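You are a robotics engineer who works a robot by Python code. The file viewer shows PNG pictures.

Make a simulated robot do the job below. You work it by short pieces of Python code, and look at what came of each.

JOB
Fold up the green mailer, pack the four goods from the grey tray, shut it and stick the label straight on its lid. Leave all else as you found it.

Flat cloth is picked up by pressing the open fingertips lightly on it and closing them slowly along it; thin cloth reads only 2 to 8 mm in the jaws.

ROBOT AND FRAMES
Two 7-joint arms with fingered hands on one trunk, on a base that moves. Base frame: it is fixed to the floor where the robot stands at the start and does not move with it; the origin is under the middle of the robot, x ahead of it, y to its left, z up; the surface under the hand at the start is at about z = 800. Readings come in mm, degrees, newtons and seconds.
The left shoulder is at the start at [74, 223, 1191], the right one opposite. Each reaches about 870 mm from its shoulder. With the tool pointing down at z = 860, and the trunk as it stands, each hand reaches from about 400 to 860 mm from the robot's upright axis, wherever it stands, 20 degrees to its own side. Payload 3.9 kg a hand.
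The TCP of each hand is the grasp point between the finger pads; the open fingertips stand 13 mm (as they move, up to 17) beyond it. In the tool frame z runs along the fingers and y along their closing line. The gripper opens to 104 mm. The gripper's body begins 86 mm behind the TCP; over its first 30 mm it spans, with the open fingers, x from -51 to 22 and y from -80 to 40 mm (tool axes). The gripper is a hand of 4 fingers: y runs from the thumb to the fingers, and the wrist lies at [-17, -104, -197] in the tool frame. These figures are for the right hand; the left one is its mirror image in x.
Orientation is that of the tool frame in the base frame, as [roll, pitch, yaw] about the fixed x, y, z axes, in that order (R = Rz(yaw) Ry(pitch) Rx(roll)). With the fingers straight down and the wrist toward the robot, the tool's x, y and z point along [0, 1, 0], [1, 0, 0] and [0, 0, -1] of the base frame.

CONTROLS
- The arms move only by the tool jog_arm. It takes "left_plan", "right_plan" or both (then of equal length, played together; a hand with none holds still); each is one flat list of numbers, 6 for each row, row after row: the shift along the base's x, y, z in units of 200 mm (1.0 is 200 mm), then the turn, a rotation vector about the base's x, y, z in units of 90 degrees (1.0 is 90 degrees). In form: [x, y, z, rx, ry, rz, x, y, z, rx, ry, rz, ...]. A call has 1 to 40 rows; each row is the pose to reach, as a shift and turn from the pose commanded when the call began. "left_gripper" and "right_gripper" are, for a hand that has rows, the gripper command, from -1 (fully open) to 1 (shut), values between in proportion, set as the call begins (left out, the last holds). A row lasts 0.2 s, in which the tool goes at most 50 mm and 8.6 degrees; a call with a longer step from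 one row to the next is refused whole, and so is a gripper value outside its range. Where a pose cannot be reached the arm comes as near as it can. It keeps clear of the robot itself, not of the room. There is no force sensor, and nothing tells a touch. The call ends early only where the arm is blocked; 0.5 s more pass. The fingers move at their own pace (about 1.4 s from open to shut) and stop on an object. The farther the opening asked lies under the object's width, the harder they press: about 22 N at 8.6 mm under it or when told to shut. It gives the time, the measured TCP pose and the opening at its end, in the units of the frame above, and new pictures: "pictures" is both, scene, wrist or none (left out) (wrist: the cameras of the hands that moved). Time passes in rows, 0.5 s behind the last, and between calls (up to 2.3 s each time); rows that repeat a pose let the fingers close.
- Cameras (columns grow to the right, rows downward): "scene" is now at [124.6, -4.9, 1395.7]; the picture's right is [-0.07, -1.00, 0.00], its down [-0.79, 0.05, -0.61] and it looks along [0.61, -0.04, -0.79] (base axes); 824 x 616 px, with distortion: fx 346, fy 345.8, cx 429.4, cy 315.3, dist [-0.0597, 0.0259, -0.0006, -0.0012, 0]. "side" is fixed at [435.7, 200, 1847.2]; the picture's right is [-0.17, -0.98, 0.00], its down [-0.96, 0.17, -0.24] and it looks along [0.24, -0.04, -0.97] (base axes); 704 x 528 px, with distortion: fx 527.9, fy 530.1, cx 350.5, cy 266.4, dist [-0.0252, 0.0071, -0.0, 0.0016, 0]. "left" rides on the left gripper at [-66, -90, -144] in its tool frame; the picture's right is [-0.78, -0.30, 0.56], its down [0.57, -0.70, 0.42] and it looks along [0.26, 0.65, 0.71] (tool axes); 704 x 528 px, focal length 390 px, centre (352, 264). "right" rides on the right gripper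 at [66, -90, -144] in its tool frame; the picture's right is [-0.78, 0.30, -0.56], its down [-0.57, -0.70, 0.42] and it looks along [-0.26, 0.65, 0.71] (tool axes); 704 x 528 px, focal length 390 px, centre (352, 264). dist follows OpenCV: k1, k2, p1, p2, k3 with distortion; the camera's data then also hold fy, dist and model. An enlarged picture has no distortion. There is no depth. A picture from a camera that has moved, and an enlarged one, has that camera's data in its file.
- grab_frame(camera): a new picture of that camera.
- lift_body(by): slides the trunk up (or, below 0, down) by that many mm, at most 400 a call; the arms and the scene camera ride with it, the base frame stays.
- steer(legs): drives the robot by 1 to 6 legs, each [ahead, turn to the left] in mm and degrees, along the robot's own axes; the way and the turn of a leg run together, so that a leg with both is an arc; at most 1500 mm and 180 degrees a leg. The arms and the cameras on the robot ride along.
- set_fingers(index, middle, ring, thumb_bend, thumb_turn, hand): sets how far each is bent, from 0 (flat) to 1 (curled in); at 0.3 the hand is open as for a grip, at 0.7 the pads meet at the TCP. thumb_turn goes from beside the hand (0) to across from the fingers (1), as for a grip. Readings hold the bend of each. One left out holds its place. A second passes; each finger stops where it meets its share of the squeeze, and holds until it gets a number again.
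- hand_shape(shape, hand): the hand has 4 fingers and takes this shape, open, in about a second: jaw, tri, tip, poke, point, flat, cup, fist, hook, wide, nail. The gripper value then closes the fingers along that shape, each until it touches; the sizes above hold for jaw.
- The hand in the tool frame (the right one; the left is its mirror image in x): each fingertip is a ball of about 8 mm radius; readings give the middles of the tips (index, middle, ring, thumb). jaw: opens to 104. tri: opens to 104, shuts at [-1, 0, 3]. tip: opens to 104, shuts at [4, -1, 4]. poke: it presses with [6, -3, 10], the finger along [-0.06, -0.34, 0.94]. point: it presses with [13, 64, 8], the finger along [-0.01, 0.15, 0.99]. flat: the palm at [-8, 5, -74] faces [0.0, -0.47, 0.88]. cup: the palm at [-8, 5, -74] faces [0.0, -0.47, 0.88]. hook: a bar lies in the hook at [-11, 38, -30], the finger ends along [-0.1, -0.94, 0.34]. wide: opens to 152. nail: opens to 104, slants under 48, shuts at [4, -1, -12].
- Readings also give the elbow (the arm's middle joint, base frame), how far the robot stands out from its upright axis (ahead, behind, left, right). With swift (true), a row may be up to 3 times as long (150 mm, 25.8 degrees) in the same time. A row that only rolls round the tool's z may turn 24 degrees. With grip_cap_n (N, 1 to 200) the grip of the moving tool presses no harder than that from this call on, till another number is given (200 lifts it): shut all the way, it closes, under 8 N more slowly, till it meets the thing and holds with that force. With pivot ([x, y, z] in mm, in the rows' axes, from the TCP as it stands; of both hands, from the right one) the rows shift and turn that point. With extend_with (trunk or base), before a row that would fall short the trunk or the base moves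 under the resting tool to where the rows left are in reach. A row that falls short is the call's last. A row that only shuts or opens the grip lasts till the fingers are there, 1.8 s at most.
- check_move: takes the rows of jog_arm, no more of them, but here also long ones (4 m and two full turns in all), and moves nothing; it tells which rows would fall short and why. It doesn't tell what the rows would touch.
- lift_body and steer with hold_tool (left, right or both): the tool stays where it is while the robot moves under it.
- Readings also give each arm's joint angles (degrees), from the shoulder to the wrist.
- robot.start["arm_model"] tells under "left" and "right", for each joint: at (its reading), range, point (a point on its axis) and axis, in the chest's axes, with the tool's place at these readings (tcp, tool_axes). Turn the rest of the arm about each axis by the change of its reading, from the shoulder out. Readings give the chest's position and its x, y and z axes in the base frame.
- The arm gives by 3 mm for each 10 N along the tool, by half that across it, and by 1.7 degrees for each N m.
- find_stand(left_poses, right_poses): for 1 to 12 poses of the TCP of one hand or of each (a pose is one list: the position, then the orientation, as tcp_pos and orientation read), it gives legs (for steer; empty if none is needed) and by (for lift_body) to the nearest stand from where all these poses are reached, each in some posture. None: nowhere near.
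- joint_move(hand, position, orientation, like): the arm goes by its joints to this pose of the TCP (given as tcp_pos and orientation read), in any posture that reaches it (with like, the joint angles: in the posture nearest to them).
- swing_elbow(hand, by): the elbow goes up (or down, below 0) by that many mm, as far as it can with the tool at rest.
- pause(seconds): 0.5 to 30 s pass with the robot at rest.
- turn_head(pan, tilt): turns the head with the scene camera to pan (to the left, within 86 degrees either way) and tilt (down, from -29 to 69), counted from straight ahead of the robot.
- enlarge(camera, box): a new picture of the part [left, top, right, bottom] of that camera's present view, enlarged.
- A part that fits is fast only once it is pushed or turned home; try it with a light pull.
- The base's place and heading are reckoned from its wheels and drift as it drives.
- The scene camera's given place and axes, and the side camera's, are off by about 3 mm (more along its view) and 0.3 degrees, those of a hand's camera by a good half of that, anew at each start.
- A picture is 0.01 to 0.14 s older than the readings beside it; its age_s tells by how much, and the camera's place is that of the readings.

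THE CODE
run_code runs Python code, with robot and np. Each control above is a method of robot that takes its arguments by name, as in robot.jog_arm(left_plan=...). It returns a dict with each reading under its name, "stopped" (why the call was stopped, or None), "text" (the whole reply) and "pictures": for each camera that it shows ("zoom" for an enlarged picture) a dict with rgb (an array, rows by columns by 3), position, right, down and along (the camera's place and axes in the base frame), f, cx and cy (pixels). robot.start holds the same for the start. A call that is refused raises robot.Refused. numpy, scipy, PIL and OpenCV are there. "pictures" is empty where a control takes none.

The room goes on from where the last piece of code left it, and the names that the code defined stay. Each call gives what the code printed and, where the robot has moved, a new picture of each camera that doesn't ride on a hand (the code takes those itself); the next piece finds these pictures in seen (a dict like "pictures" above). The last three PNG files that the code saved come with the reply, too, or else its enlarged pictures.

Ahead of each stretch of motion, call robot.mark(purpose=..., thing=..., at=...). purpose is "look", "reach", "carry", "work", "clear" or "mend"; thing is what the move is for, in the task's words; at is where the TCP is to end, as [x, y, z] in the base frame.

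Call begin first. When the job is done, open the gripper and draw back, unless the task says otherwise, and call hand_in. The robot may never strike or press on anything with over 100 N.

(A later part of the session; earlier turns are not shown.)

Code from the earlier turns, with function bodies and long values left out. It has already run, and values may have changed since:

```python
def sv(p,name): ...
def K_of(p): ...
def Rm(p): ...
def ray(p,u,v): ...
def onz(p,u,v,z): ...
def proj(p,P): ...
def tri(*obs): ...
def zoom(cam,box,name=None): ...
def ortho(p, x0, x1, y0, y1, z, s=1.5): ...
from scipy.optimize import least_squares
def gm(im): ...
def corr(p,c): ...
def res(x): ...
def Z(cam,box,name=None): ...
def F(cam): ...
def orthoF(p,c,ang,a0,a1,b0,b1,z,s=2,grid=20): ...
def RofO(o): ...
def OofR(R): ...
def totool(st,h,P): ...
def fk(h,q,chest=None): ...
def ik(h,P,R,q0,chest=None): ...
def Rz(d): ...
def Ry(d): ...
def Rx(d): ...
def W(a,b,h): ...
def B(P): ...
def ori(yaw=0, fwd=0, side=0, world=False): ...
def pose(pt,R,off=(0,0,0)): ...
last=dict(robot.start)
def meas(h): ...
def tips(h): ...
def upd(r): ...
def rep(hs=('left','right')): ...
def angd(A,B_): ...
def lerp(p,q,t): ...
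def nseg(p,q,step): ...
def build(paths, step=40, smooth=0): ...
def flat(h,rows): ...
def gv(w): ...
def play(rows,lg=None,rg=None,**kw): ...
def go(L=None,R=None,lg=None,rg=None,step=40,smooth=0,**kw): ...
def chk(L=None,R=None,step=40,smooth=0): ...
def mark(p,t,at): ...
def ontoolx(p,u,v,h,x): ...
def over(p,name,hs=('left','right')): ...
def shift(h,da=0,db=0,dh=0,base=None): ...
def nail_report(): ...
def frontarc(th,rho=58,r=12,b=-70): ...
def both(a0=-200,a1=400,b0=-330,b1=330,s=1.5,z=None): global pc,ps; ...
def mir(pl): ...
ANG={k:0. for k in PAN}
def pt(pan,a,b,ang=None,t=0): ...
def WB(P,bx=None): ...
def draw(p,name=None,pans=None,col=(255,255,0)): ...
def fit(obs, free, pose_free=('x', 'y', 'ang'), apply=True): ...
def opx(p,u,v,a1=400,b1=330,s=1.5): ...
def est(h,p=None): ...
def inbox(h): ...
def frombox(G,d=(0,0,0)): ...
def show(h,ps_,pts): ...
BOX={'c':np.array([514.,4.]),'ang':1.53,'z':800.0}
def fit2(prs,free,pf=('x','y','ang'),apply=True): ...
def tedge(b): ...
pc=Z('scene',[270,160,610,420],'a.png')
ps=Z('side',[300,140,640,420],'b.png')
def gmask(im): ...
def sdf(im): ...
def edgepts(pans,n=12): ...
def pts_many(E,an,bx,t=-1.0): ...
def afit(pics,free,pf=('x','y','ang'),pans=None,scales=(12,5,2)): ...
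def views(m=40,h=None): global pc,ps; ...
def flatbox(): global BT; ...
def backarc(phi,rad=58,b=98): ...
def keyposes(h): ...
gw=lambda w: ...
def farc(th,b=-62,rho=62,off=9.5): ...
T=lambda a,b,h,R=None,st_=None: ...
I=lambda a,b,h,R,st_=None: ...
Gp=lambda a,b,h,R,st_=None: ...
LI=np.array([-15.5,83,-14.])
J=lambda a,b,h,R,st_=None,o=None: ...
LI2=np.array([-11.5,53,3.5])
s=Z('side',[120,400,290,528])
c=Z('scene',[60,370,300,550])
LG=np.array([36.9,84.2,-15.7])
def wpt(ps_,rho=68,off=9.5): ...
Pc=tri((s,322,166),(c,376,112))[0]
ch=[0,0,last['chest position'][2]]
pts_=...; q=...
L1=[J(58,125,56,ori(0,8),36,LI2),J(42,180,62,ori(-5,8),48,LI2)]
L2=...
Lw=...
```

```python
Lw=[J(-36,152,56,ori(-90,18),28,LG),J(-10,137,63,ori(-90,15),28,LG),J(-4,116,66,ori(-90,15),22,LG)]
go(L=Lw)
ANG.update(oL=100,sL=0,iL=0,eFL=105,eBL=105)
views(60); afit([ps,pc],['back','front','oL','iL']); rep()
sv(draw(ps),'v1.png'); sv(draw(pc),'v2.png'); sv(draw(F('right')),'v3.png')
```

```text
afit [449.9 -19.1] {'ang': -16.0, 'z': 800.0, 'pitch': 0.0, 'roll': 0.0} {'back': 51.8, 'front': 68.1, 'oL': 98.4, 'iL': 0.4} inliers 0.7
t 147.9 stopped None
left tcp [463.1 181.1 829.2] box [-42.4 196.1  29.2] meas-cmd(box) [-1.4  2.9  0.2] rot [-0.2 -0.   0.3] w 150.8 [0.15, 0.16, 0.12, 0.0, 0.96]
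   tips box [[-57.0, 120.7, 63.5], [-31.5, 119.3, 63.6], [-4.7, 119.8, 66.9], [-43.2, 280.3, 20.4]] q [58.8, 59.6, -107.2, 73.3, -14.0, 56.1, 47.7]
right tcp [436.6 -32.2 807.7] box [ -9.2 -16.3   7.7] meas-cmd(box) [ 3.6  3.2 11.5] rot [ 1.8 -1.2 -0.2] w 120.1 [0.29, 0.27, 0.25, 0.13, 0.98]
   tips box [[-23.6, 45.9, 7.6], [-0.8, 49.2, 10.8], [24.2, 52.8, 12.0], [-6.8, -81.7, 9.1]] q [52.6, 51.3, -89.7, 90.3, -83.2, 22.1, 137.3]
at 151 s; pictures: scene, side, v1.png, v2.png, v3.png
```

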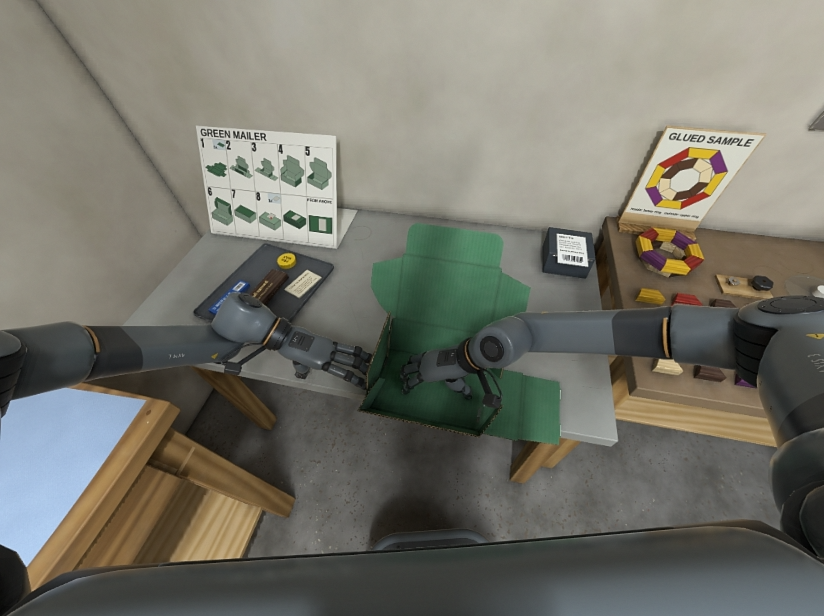

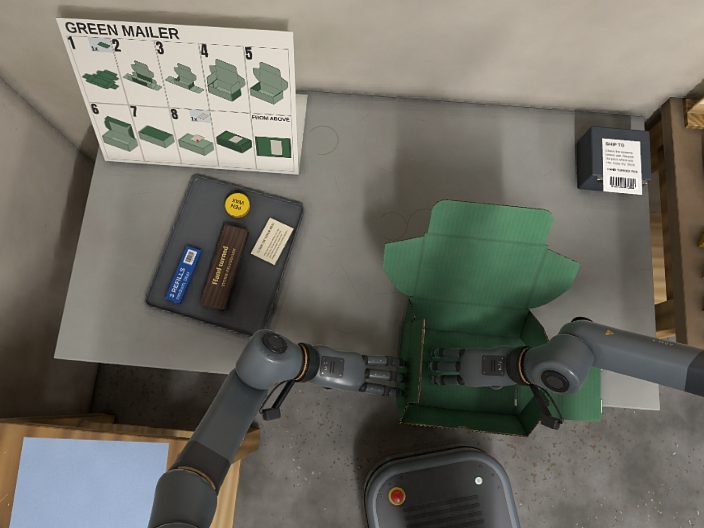

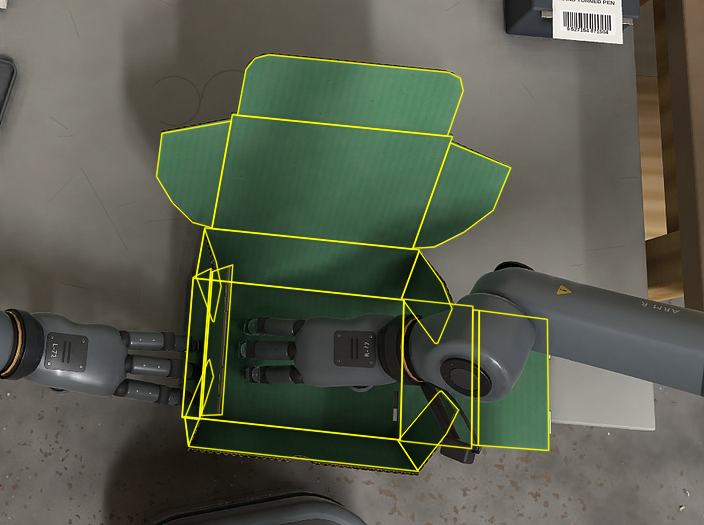

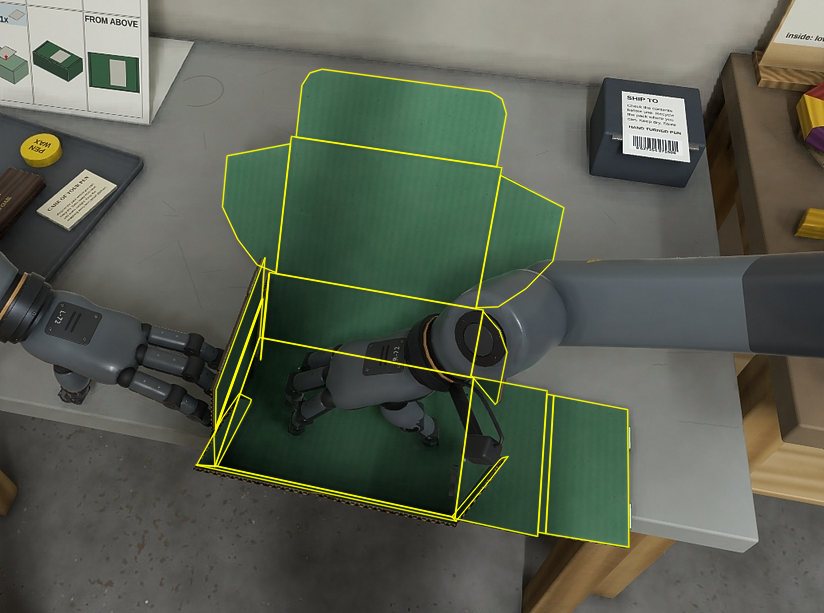

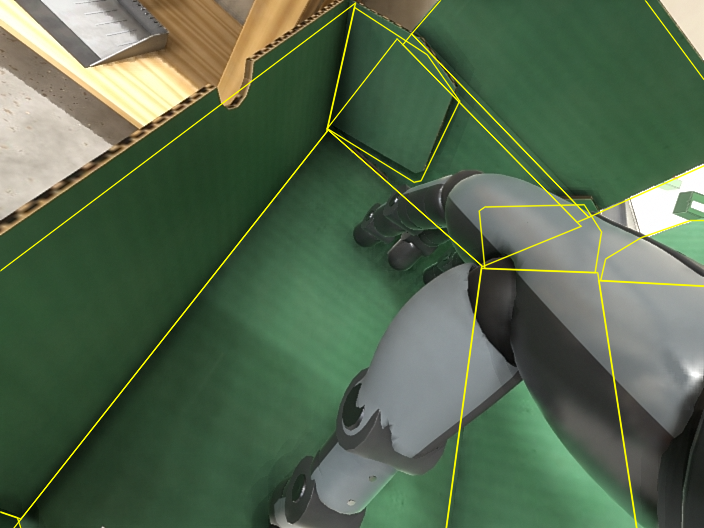

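```python
LI3=np.array([-12.5,63,1.]); LT3=np.array([0,-64,-1.])
Ls=[J(-50,115,84,ori(-82,18),25,LI3),J(-36,103,123,ori(-62,22),25,LI3),J(-26,80,122,ori(-40,24),25,LI3),J(-22,60,111,ori(-18,25),25,LI3)]
for p in Ls: print('thumb',B(p[0]+p[1]@LT3).round(0),'ring',B(p[0]+p[1]@[35,64,-2]).round(0),'wrist',(p[0]+p[1]@[17,-104,-197]).round(0))
chk(L=Ls,smooth=1)
mark('work','green mailer left inner wall',Ls[-1][0])
go(L=Ls,lg=gw(112),smooth=1)
ANG.update(oL=90,sL=33,iL=33,eFL=92,eBL=95,front=66)
views(60); afit([ps,pc],['back','front']); rep(); print(last['left_fingertips'])
sv(draw(ps),'v1.png'); sv(np.hstack([draw(F('left')),draw(F('right'))]),'v3.png'); sv(draw(pc),'v2.png')
```

```text
thumb [-55. 237.  47.] ring [ -3. 122.  87.] wrist [ 493.  319. 1021.]
thumb [-81. 213.  77.] ring [  6. 125. 126.] wrist [ 425.  320. 1044.]
thumb [-107.  165.   72.] ring [  4. 117. 125.] wrist [ 341.  275. 1035.]
thumb [-128.  108.   59.] ring [ -8. 105. 114.] wrist [ 267.  200. 1020.]
11 rows: every row is in reach
left fingertips at the last pose, as now bent (base frame): [[452.0, 39.0, 934.0], [469.0, 59.0, 933.0], [481.0, 82.0, 937.0], [335.0, 134.0, 863.0]]
afit [449.8 -19.3] {'ang': -15.9, 'z': 800.0, 'pitch': 0.0, 'roll': 0.0} {'back': 51.7, 'front': 62.9} inliers 0.55
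t 154.0 stopped None
left tcp [403.2  91.  888.9] box [-75.1  93.3  88.9] meas-cmd(box) [-2.4  3.3  3.6] rot [-0.5 -0.3  0.9] w 118.6 [0.22, 0.28, 0.27, 0.1, 0.97]
   tips box [[-18.1, 61.8, 125.8], [-15.8, 86.4, 114.8], [-9.9, 109.6, 116.9], [-130.8, 110.0, 62.9]] q [-22.8, 41.2, -38.5, 127.9, -10.4, -23.5, 29.5]
right tcp [436.3 -32.6 807.5] box [ -9.4 -16.5   7.5] meas-cmd(box) [ 3.4  2.7 11.3] rot [ 1.9 -1.2 -0.3] w 121.4 [0.29, 0.27, 0.25, 0.07, 0.98]
   tips box [[-23.9, 45.9, 9.7], [0.2, 48.9, 10.8], [24.3, 52.6, 11.9], [-6.6, -82.4, 8.8]] q [52.9, 51.5, -89.8, 90.6, -83.4, 22.1, 137.7]
[[-13.5, 73.4, -5.8], [10.8, 64.1, 1.8], [34.7, 64.0, -0.7], [-0.5, -63.7, -1.6]]
at 155 s; pictures: scene, side, v1.png, v3.png, v2.png
```

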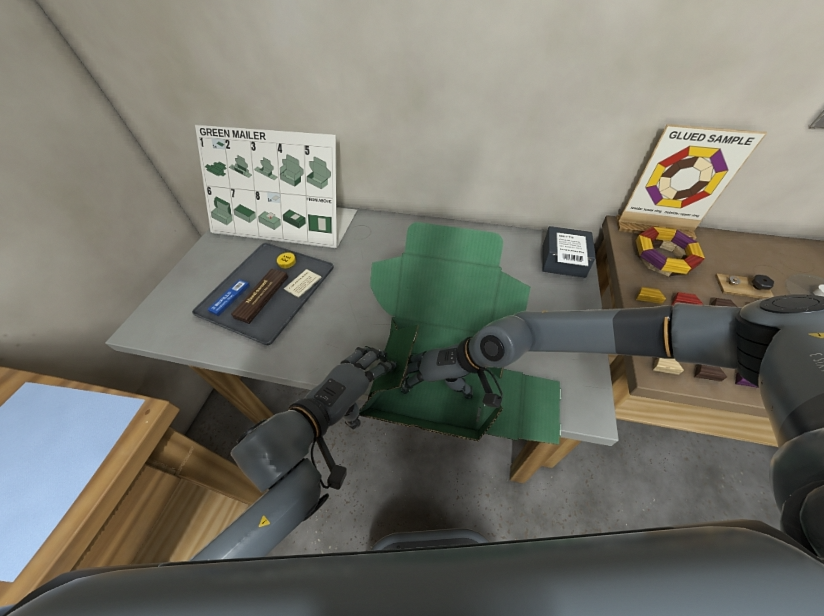

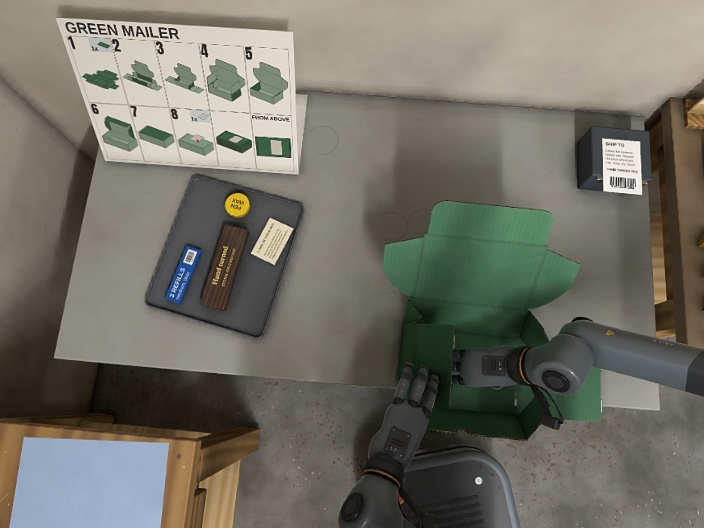

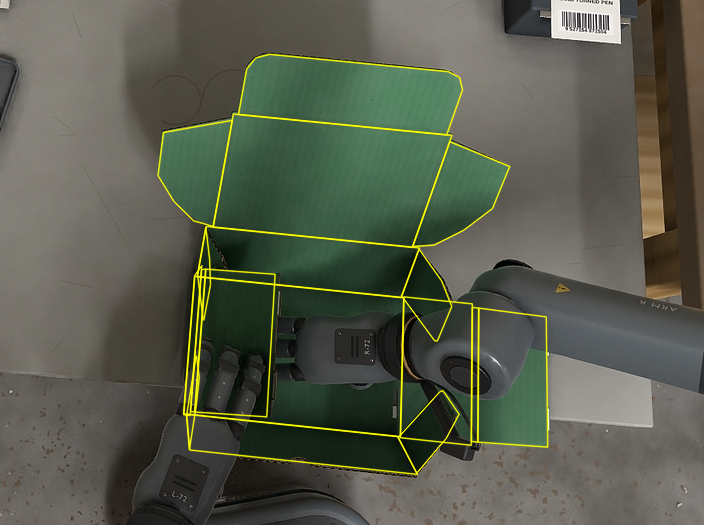

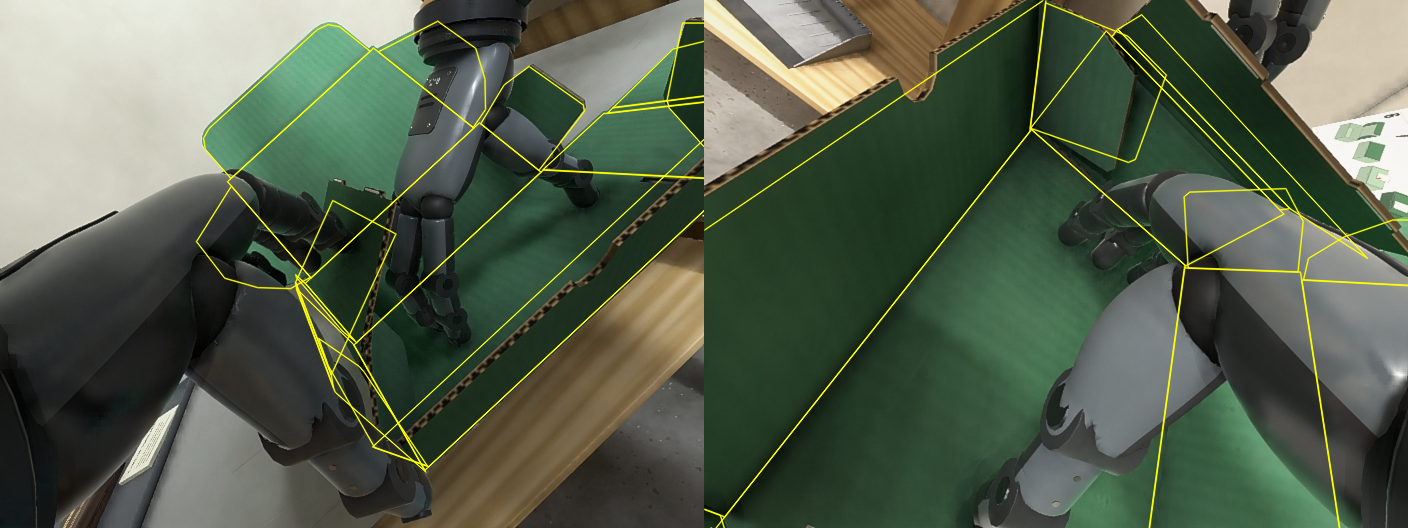

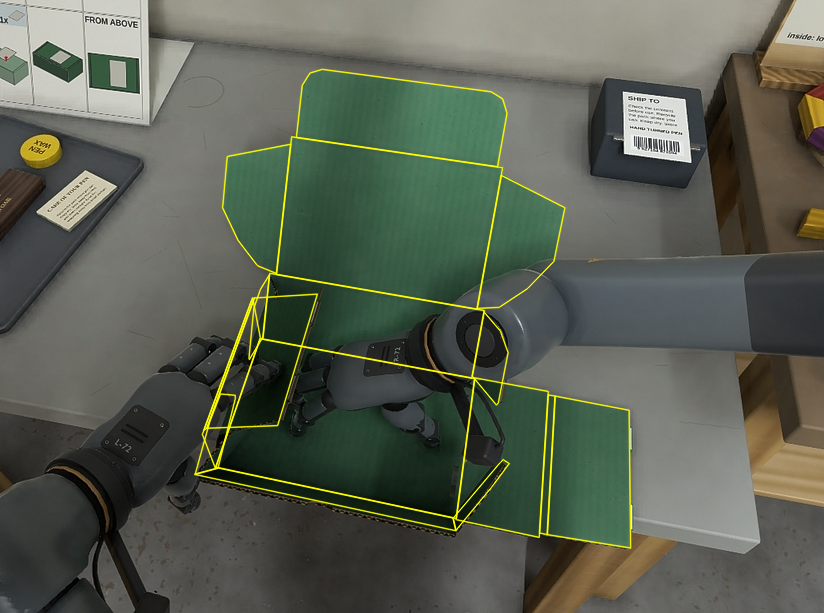

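```python
pl=F('left'); pr=F('right')
zl=Z('left',[260,150,500,500]); zr=Z('right',[300,0,704,303])
sv(zl['rgb'],'v1.png'); sv(zr['rgb'],'v2.png'); zs=Z('side',[380,305,500,445]); sv(zs['rgb'],'v3.png')
```

```text
at 155 s; pictures: v1.png, v2.png, v3.png
```

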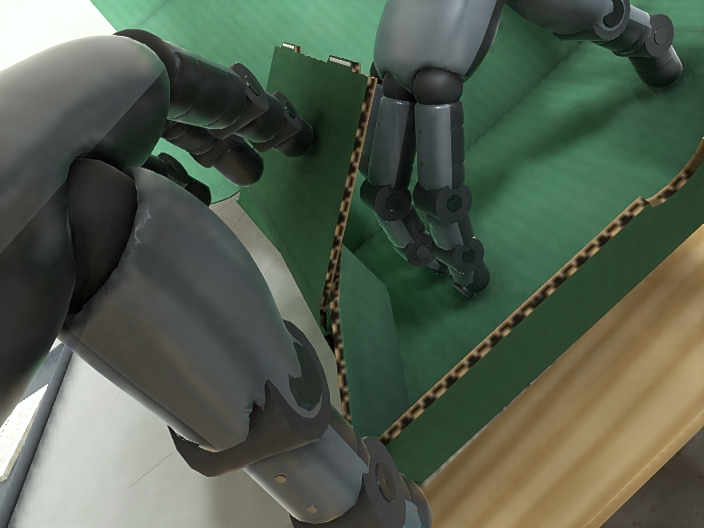

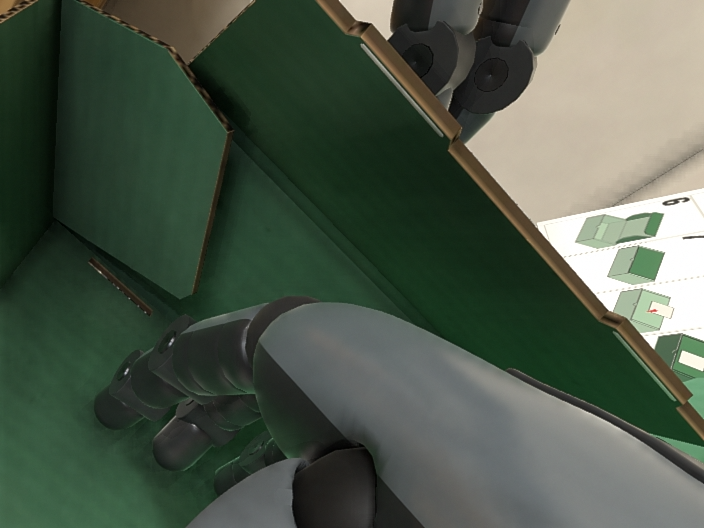

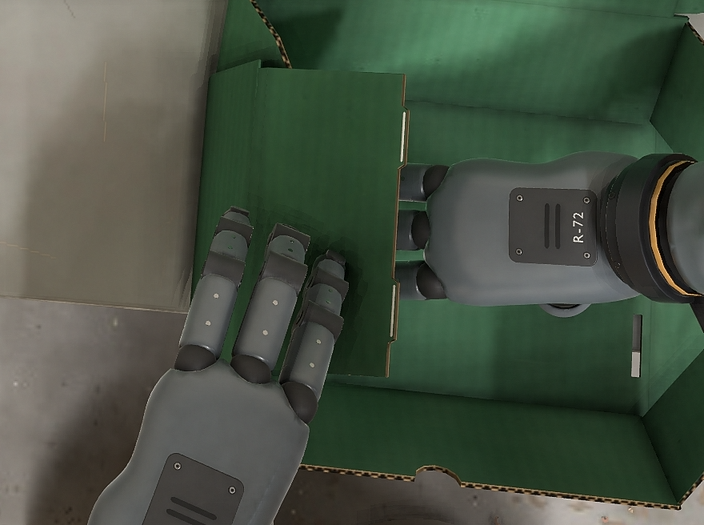

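```python
obs=[(zs,404,74,'iL',69.5,273),(zs,387,377,'iL',-69.5,273),(zs,260,62,'oL',76,193),(zs,310,467,'front',-150.5,114,-150.5,-114),(zs,560,497,'front',-150.5,114,-150.5,-114),
(zl,372,77,'iL',-69.5,273),(zl,276,47,'iL',69.5,273),(zl,327,300,'iL',-72,200,-69.5,273),(zl,500,335,'front',-150.5,114,-150.5,-114),(zl,640,203,'front',-150.5,114,-150.5,-114),
(zr,229,130,'eFL',-133,185),(zr,178,62,'eFL',-145,160),(zr,193,296,'eFL',-81,185)]
fit(obs,['oL','sL','iL','front','eFL'],pose_free=())
for k,a,b in (('oL',0,193),('sL',0,200),('iL',0,273),('eFL',-133,185),('eFL',-145,160),('front',-150.5,100)): print(k,pt(k,a,b).round(0))
sv(draw(zs),'v1.png'); sv(draw(zr),'v2.png')
```

```text
fit [449.8 -19.3] {'ang': np.float64(-15.89), 'z': 800.0, 'pitch': 0, 'roll': 0} {'oL': np.float64(102.2), 'sL': np.float64(39.7), 'iL': np.float64(-0.2), 'front': np.float64(58.0), 'eFL': np.float64(115.3)} rms 1.2
oL [  0. 101.  74.]
sL [ 0. 95. 79.]
iL [  0.  38. 124.]
eFL [-51.  84.  83.]
eFL [-77.  94.  81.]
front [-115.  100.   64.]
at 155 s; pictures: v1.png, v2.png
```

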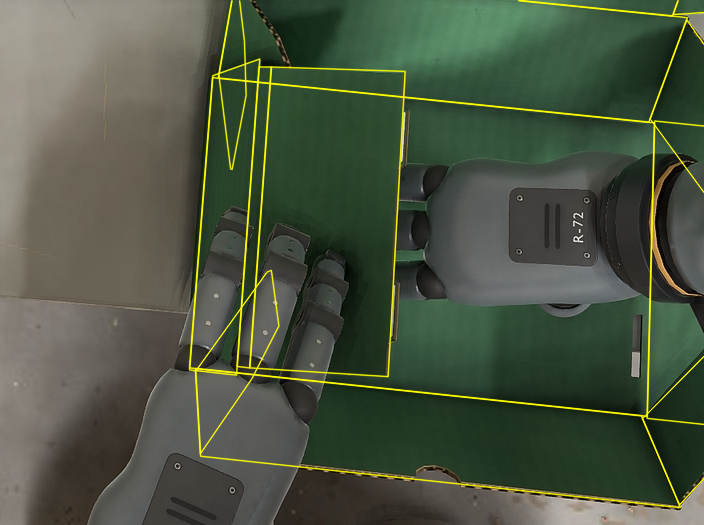

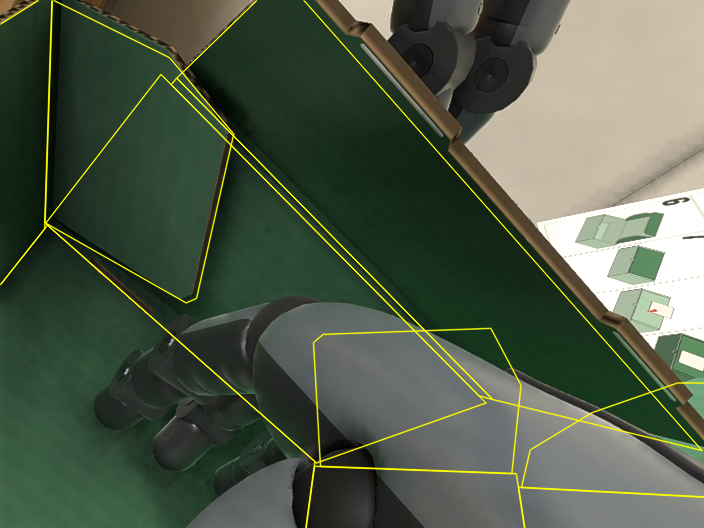

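```python
La=J(-17,77,117,ori(-5,36),12,LI3)
print('thumb',B(La[0]+La[1]@LT3).round(0),'wrist',(La[0]+La[1]@[17,-104,-197]).round(0)); chk(L=[La])
mark('work','green mailer left inner wall',La[0])
go(L=[La]); rep(('left',))
ANG.update(oL=88,sL=25,iL=25,eFL=92,front=62)
zl=Z('left',[260,150,500,500]); zr=Z('right',[300,0,704,303]); zs=Z('side',[380,305,500,445])
sv(draw(zl),'v1.png'); sv(draw(zr),'v2.png'); sv(draw(zs),'v3.png')
```

```text
thumb [-119.   99.   44.] wrist [230. 177. 979.]
3 rows: every row is in reach
left fingertips at the last pose, as now bent (base frame): [[452.0, 63.0, 915.0], [463.0, 83.0, 918.0], [470.0, 106.0, 920.0], [361.0, 109.0, 845.0]]
t 156.0 stopped None
left tcp [408.5  92.2 882.7] box [-70.3  96.   82.7] meas-cmd(box) [-3.   2.   1.9] rot [-0.4 -0.   0.7] w 112.7 [0.29, 0.28, 0.27, 0.21, 0.97]
   tips box [[-19.9, 79.9, 118.6], [-16.8, 103.0, 119.0], [-16.6, 127.0, 120.8], [-122.5, 99.1, 46.4]] q [-37.8, 14.0, -31.6, 119.5, -29.3, -7.9, 25.3]
at 156 s; pictures: scene, side, v1.png, v2.png, v3.png
```

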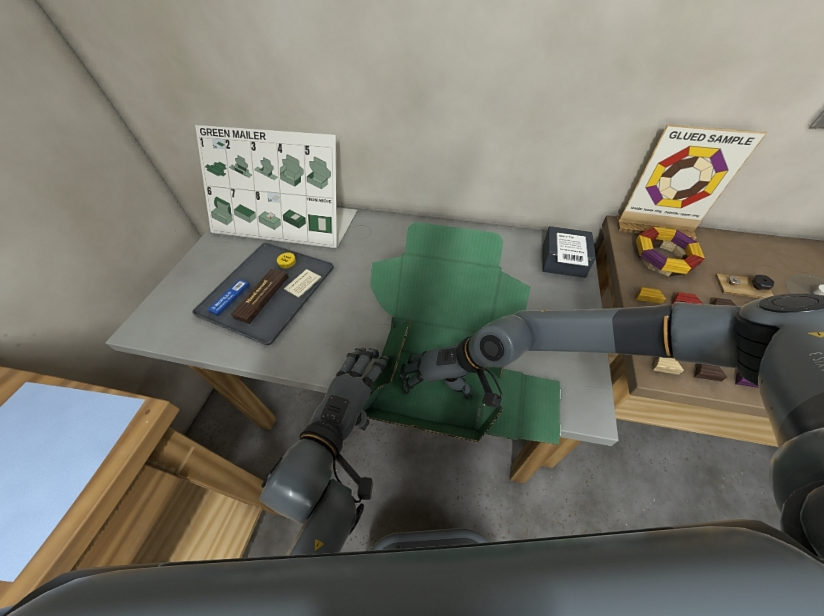

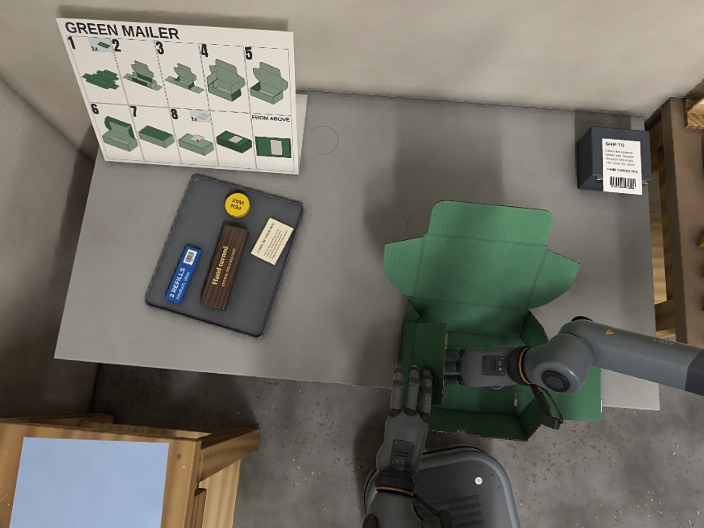

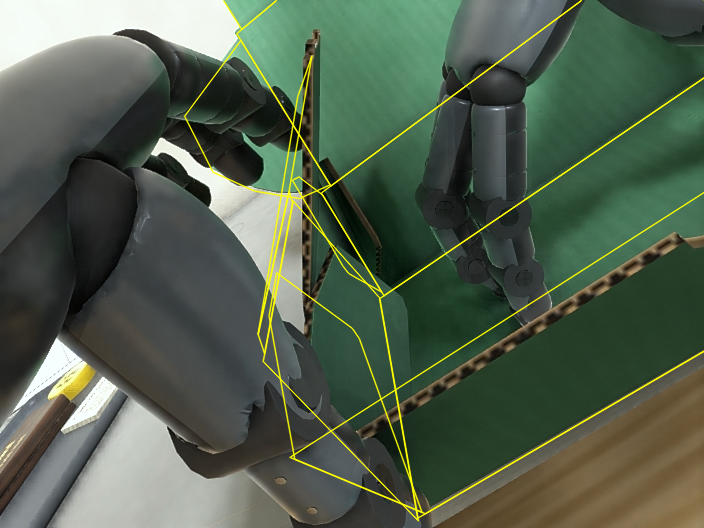

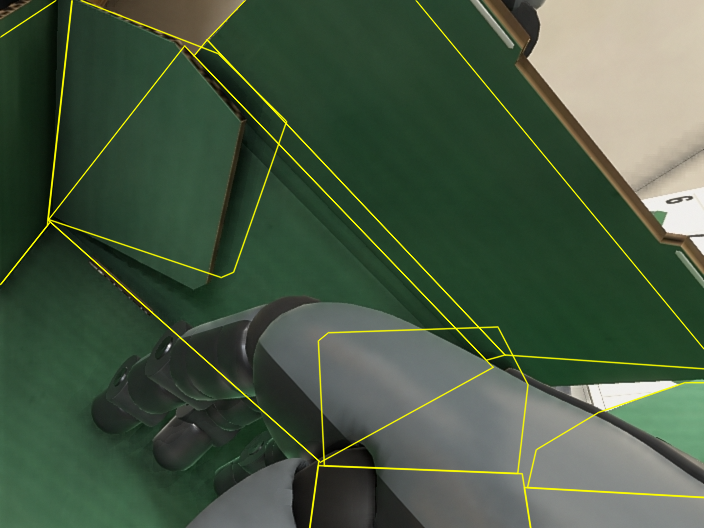

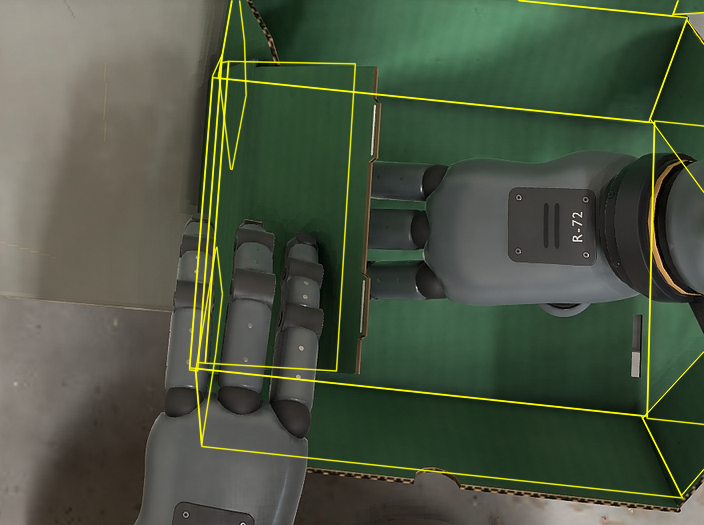

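```python
La=J(-15,110,121,ori(10,37),14,LI3)
print('thumb',B(La[0]+La[1]@LT3).round(0),'wrist',(La[0]+La[1]@[17,-104,-197]).round(0)); chk(L=[La])
go(L=[La]); rep(('left',))
ANG.update(oL=90,sL=12,iL=12,eFL=92,front=60)
zl=Z('left',[260,150,500,500]); zr=Z('right',[300,0,704,303]); zs=Z('side',[380,305,500,445])
sv(draw(zl),'v1.png'); sv(draw(zr),'v2.png'); sv(draw(zs),'v3.png')
```

```text
thumb [-118.  104.   46.] wrist [217. 146. 979.]
2 rows: every row is in reach
left fingertips at the last pose, as now bent (base frame): [[464.0, 92.0, 923.0], [468.0, 116.0, 922.0], [469.0, 140.0, 924.0], [364.0, 114.0, 847.0]]
t 158.0 stopped None
left tcp [415.6 109.3 884.4] box [-68.1 114.3  84.4] meas-cmd(box) [-0.8  0.9  0.5] rot [-0.2 -0.4  0.4] w 111.4 [0.28, 0.28, 0.27, 0.21, 0.97]
   tips box [[-16.1, 110.9, 122.5], [-18.9, 134.5, 121.9], [-24.8, 157.7, 123.7], [-118.8, 104.4, 47.0]] q [-36.3, 16.3, -29.0, 112.9, -90.9, -16.7, 94.4]
at 158 s; pictures: scene, side, v1.png, v2.png, v3.png
```

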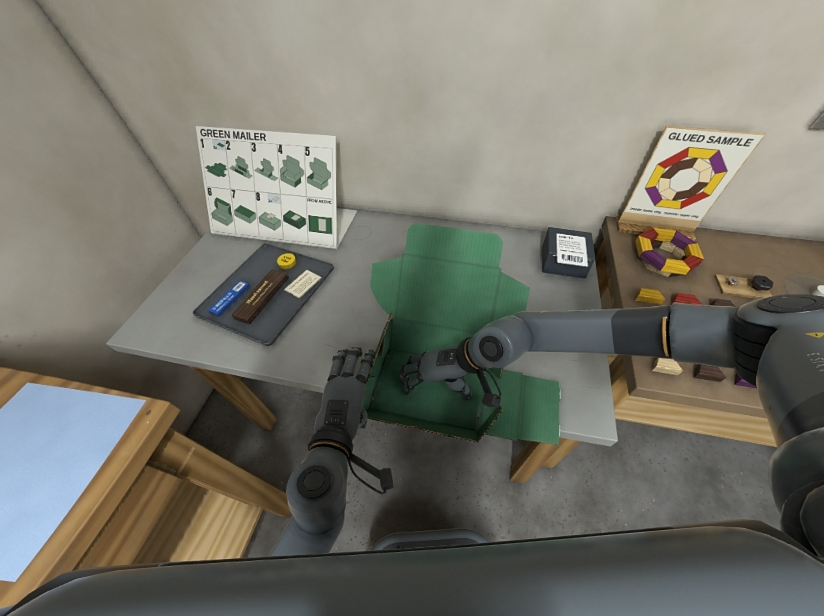

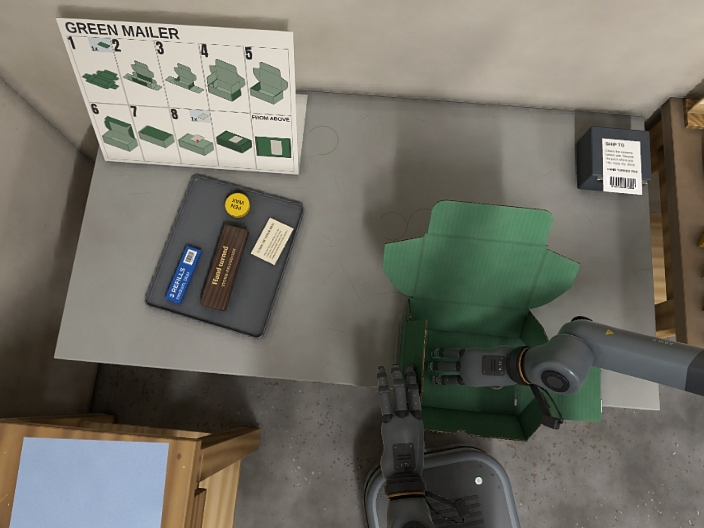

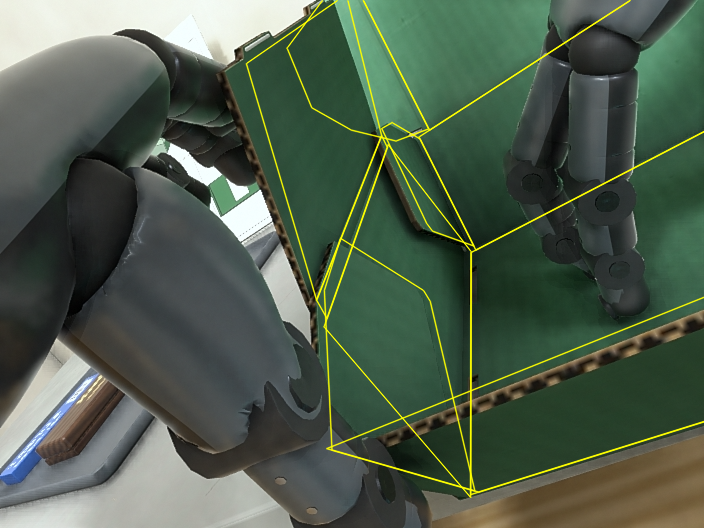

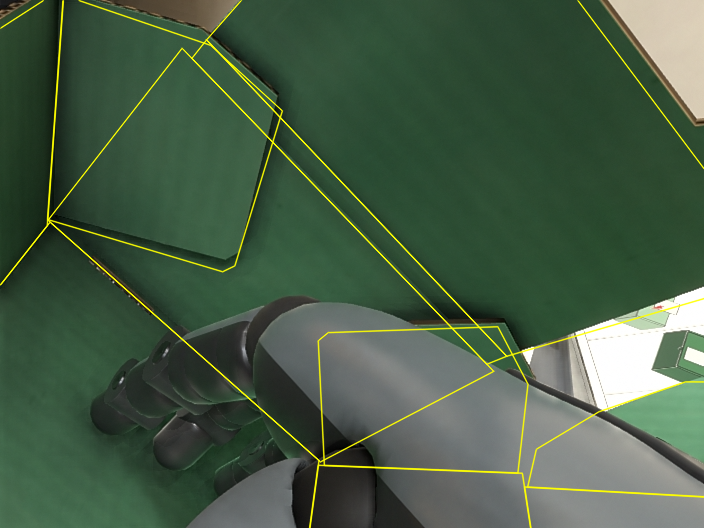

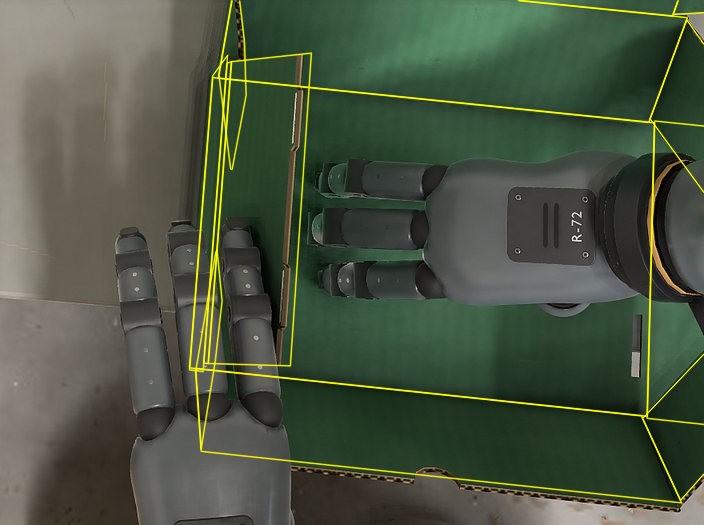

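```python
LI4=np.array([-10.5,46,4.]); LT4=np.array([0,-46,2.])
La=J(-13,115,117,ori(15,40),7,LI4)
print('thumb',B(La[0]+La[1]@LT4).round(0),'wrist',(La[0]+La[1]@[17,-104,-197]).round(0)); chk(L=[La])
mark('work','green mailer front wall',La[0])
go(L=[La],lg=gw(76)); rep(); print(last['left_fingertips'])
ANG.update(oL=88,sL=8,iL=8,eFL=90,front=86)
zl=Z('left',[260,150,500,500]); zr=Z('right',[300,0,704,303]); zs=Z('side',[380,305,500,445])
sv(draw(zl),'v1.png'); sv(draw(zr),'v2.png'); sv(draw(zs),'v3.png')
```

```text
thumb [-85. 107.  59.] wrist [225. 126. 975.]
3 rows: every row is in reach
left fingertips at the last pose, as now bent (base frame): [[479.0, 94.0, 931.0], [480.0, 118.0, 931.0], [479.0, 142.0, 933.0], [381.0, 108.0, 851.0]]
t 159.1 stopped None
left tcp [428.9 107.8 891.8] box [-54.9 116.5  91.8] meas-cmd(box) [-2.7  1.2  1.3] rot [-0.4 -0.5  0.6] w 83.2 [0.44, 0.41, 0.42, 0.35, 0.99]
   tips box [[-18.8, 114.9, 114.4], [-22.6, 137.6, 118.2], [-31.5, 157.5, 120.1], [-88.4, 106.7, 56.4]] q [-33.8, 14.5, -30.4, 110.6, -96.5, -23.1, 100.1]
right tcp [436.4 -32.3 807.6] box [ -9.4 -16.2   7.6] meas-cmd(box) [ 3.4  3.  11.4] rot [ 1.9 -1.2 -0.3] w 121.0 [0.29, 0.27, 0.25, 0.08, 0.98]
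   tips box [[-23.6, 47.2, 9.5], [0.2, 49.2, 10.9], [24.3, 52.9, 12.0], [-7.1, -81.7, 8.8]] q [52.5, 51.3, -89.7, 90.2, -83.2, 22.0, 137.3]
[[-11.5, 40.8, 5.2], [11.4, 45.2, 3.8], [33.0, 44.1, 0.1], [-0.2, -49.5, 4.3]]
at 159 s; pictures: scene, side, v1.png, v2.png, v3.png
```

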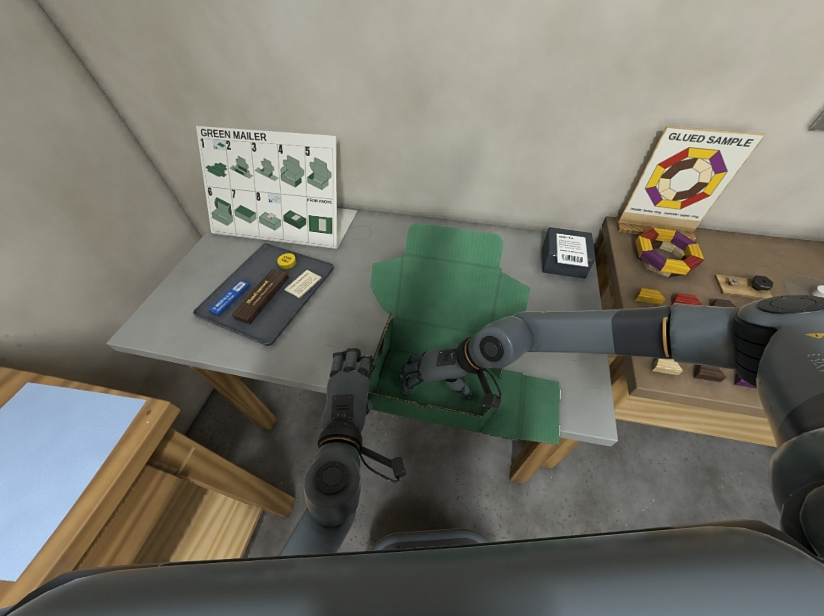

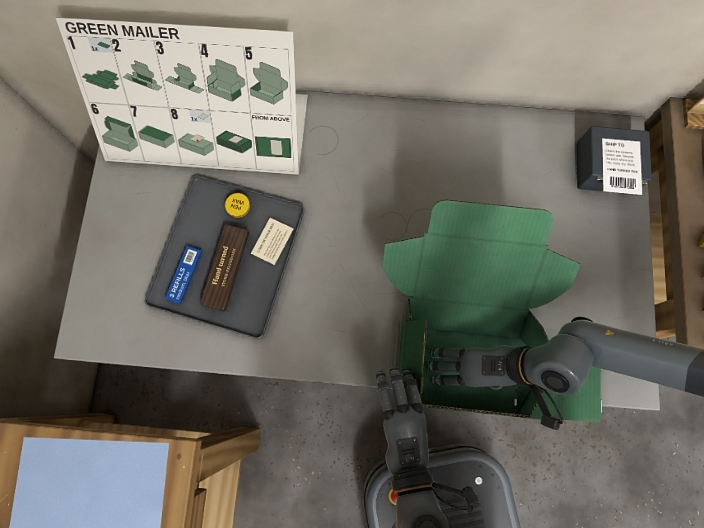

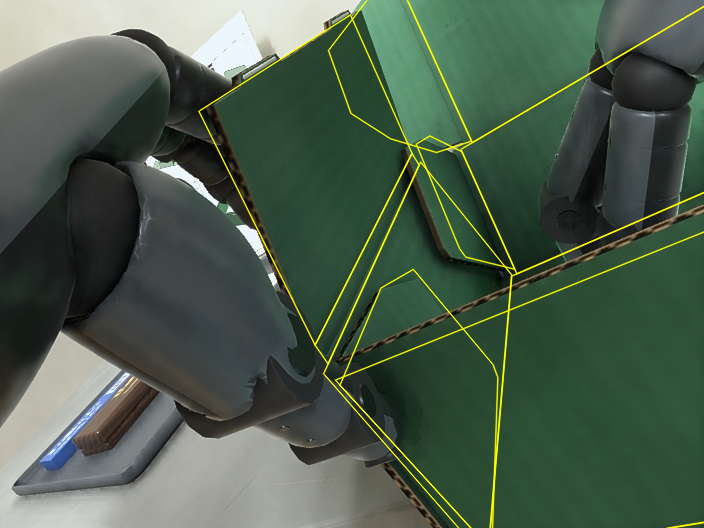

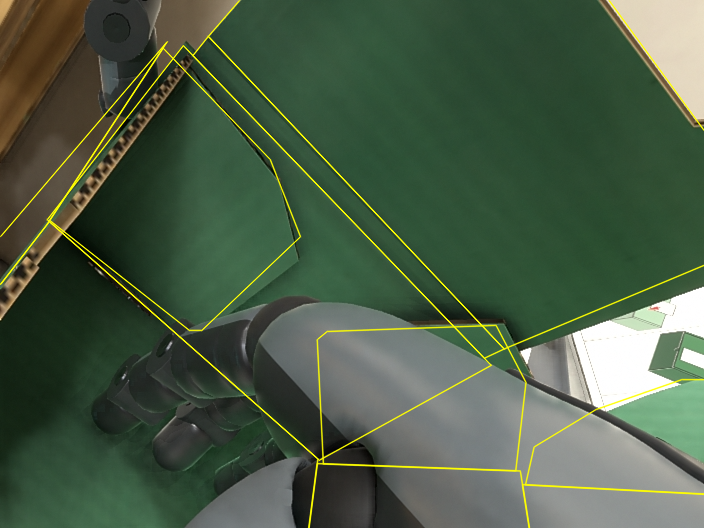

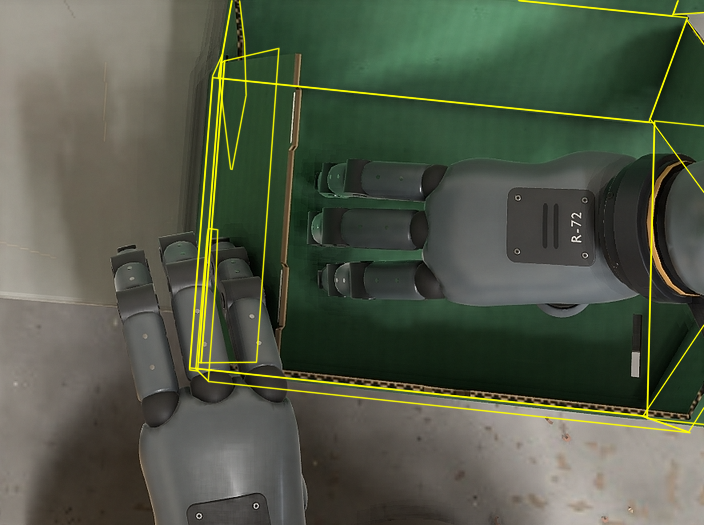

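```python
def two(th,ib,ih,LT,LIx,side=0,y0=0):
    d=np.array(LIx)-np.array(LT)
    f=lambda x:(Rz(-BOX['ang'])@ori(x[0],x[1],side)@d+th)[1:]-[ib,ih]
    x=least_squares(f,[y0,25.]).x; R=ori(x[0],x[1],side); p=pose(W(*th),R,LT)
    print('yaw,tilt',x.round(1),'index',B(p[0]+R@LIx).round(0),'wrist',(p[0]+R@[17,-104,-197]).round(0)); return p
Ls=[two((-85,105,59),92,117,LT4,LI4),two((-85,102,58),74,109,LT4,LI4),two((-85,100,57),64,99,LT4,LI4)]
chk(L=Ls)
mark('work','green mailer left inner wall',Ls[-1][0])
go(L=Ls); rep(); print(last['left_fingertips'])
ANG.update(oL=90,sL=34,iL=34,eFL=90,front=90,eBL=105)
zl=Z('left',[260,150,500,500]); zr=Z('right',[300,0,704,303]); zs=Z('side',[380,285,500,445])
sv(draw(zl),'v1.png'); sv(draw(zr),'v2.png'); sv(draw(zs),'v3.png')
```

```text
yaw,tilt [-2.  40.3] index [-14.  92. 117.] wrist [237. 174. 973.]
yaw,tilt [-13.4  34.9] index [-13.  74. 109.] wrist [264. 196. 988.]
yaw,tilt [-18.5  28.4] index [-11.  64.  99.] wrist [ 285.  197. 1004.]
7 rows: every row is in reach
left fingertips at the last pose, as now bent (base frame): [[448.0, 54.0, 893.0], [462.0, 69.0, 897.0], [476.0, 86.0, 901.0], [399.0, 98.0, 857.0]]
t 161.3 stopped None
left tcp [427.   79.3 883.5] box [-49.   88.6  83.5] meas-cmd(box) [-1.4  1.2  2.9] rot [-0.5 -0.5  0.7] w 77.3 [0.39, 0.41, 0.41, 0.4, 0.99]
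   tips box [[-11.5, 64.0, 104.0], [-5.5, 86.5, 102.2], [0.5, 108.8, 105.4], [-86.8, 100.5, 58.2]] q [-5.2, 54.9, -50.9, 116.5, -48.5, -18.5, 84.9]
right tcp [436.6 -31.7 807.6] box [ -9.3 -15.5   7.6] meas-cmd(box) [ 3.5  3.7 11.4] rot [ 2.1 -1.2 -0.2] w 121.0 [0.28, 0.27, 0.25, 0.1, 0.97]
   tips box [[-24.7, 48.1, 9.0], [0.0, 49.7, 10.3], [24.2, 53.5, 12.3], [-6.9, -81.1, 8.6]] q [52.5, 51.3, -89.6, 90.3, -83.1, 22.0, 137.0]
[[-12.0, 47.7, 3.1], [11.2, 45.8, 4.1], [34.3, 46.4, 0.7], [-0.2, -46.9, 2.8]]
at 161 s; pictures: scene, side, v1.png, v2.png, v3.png
```

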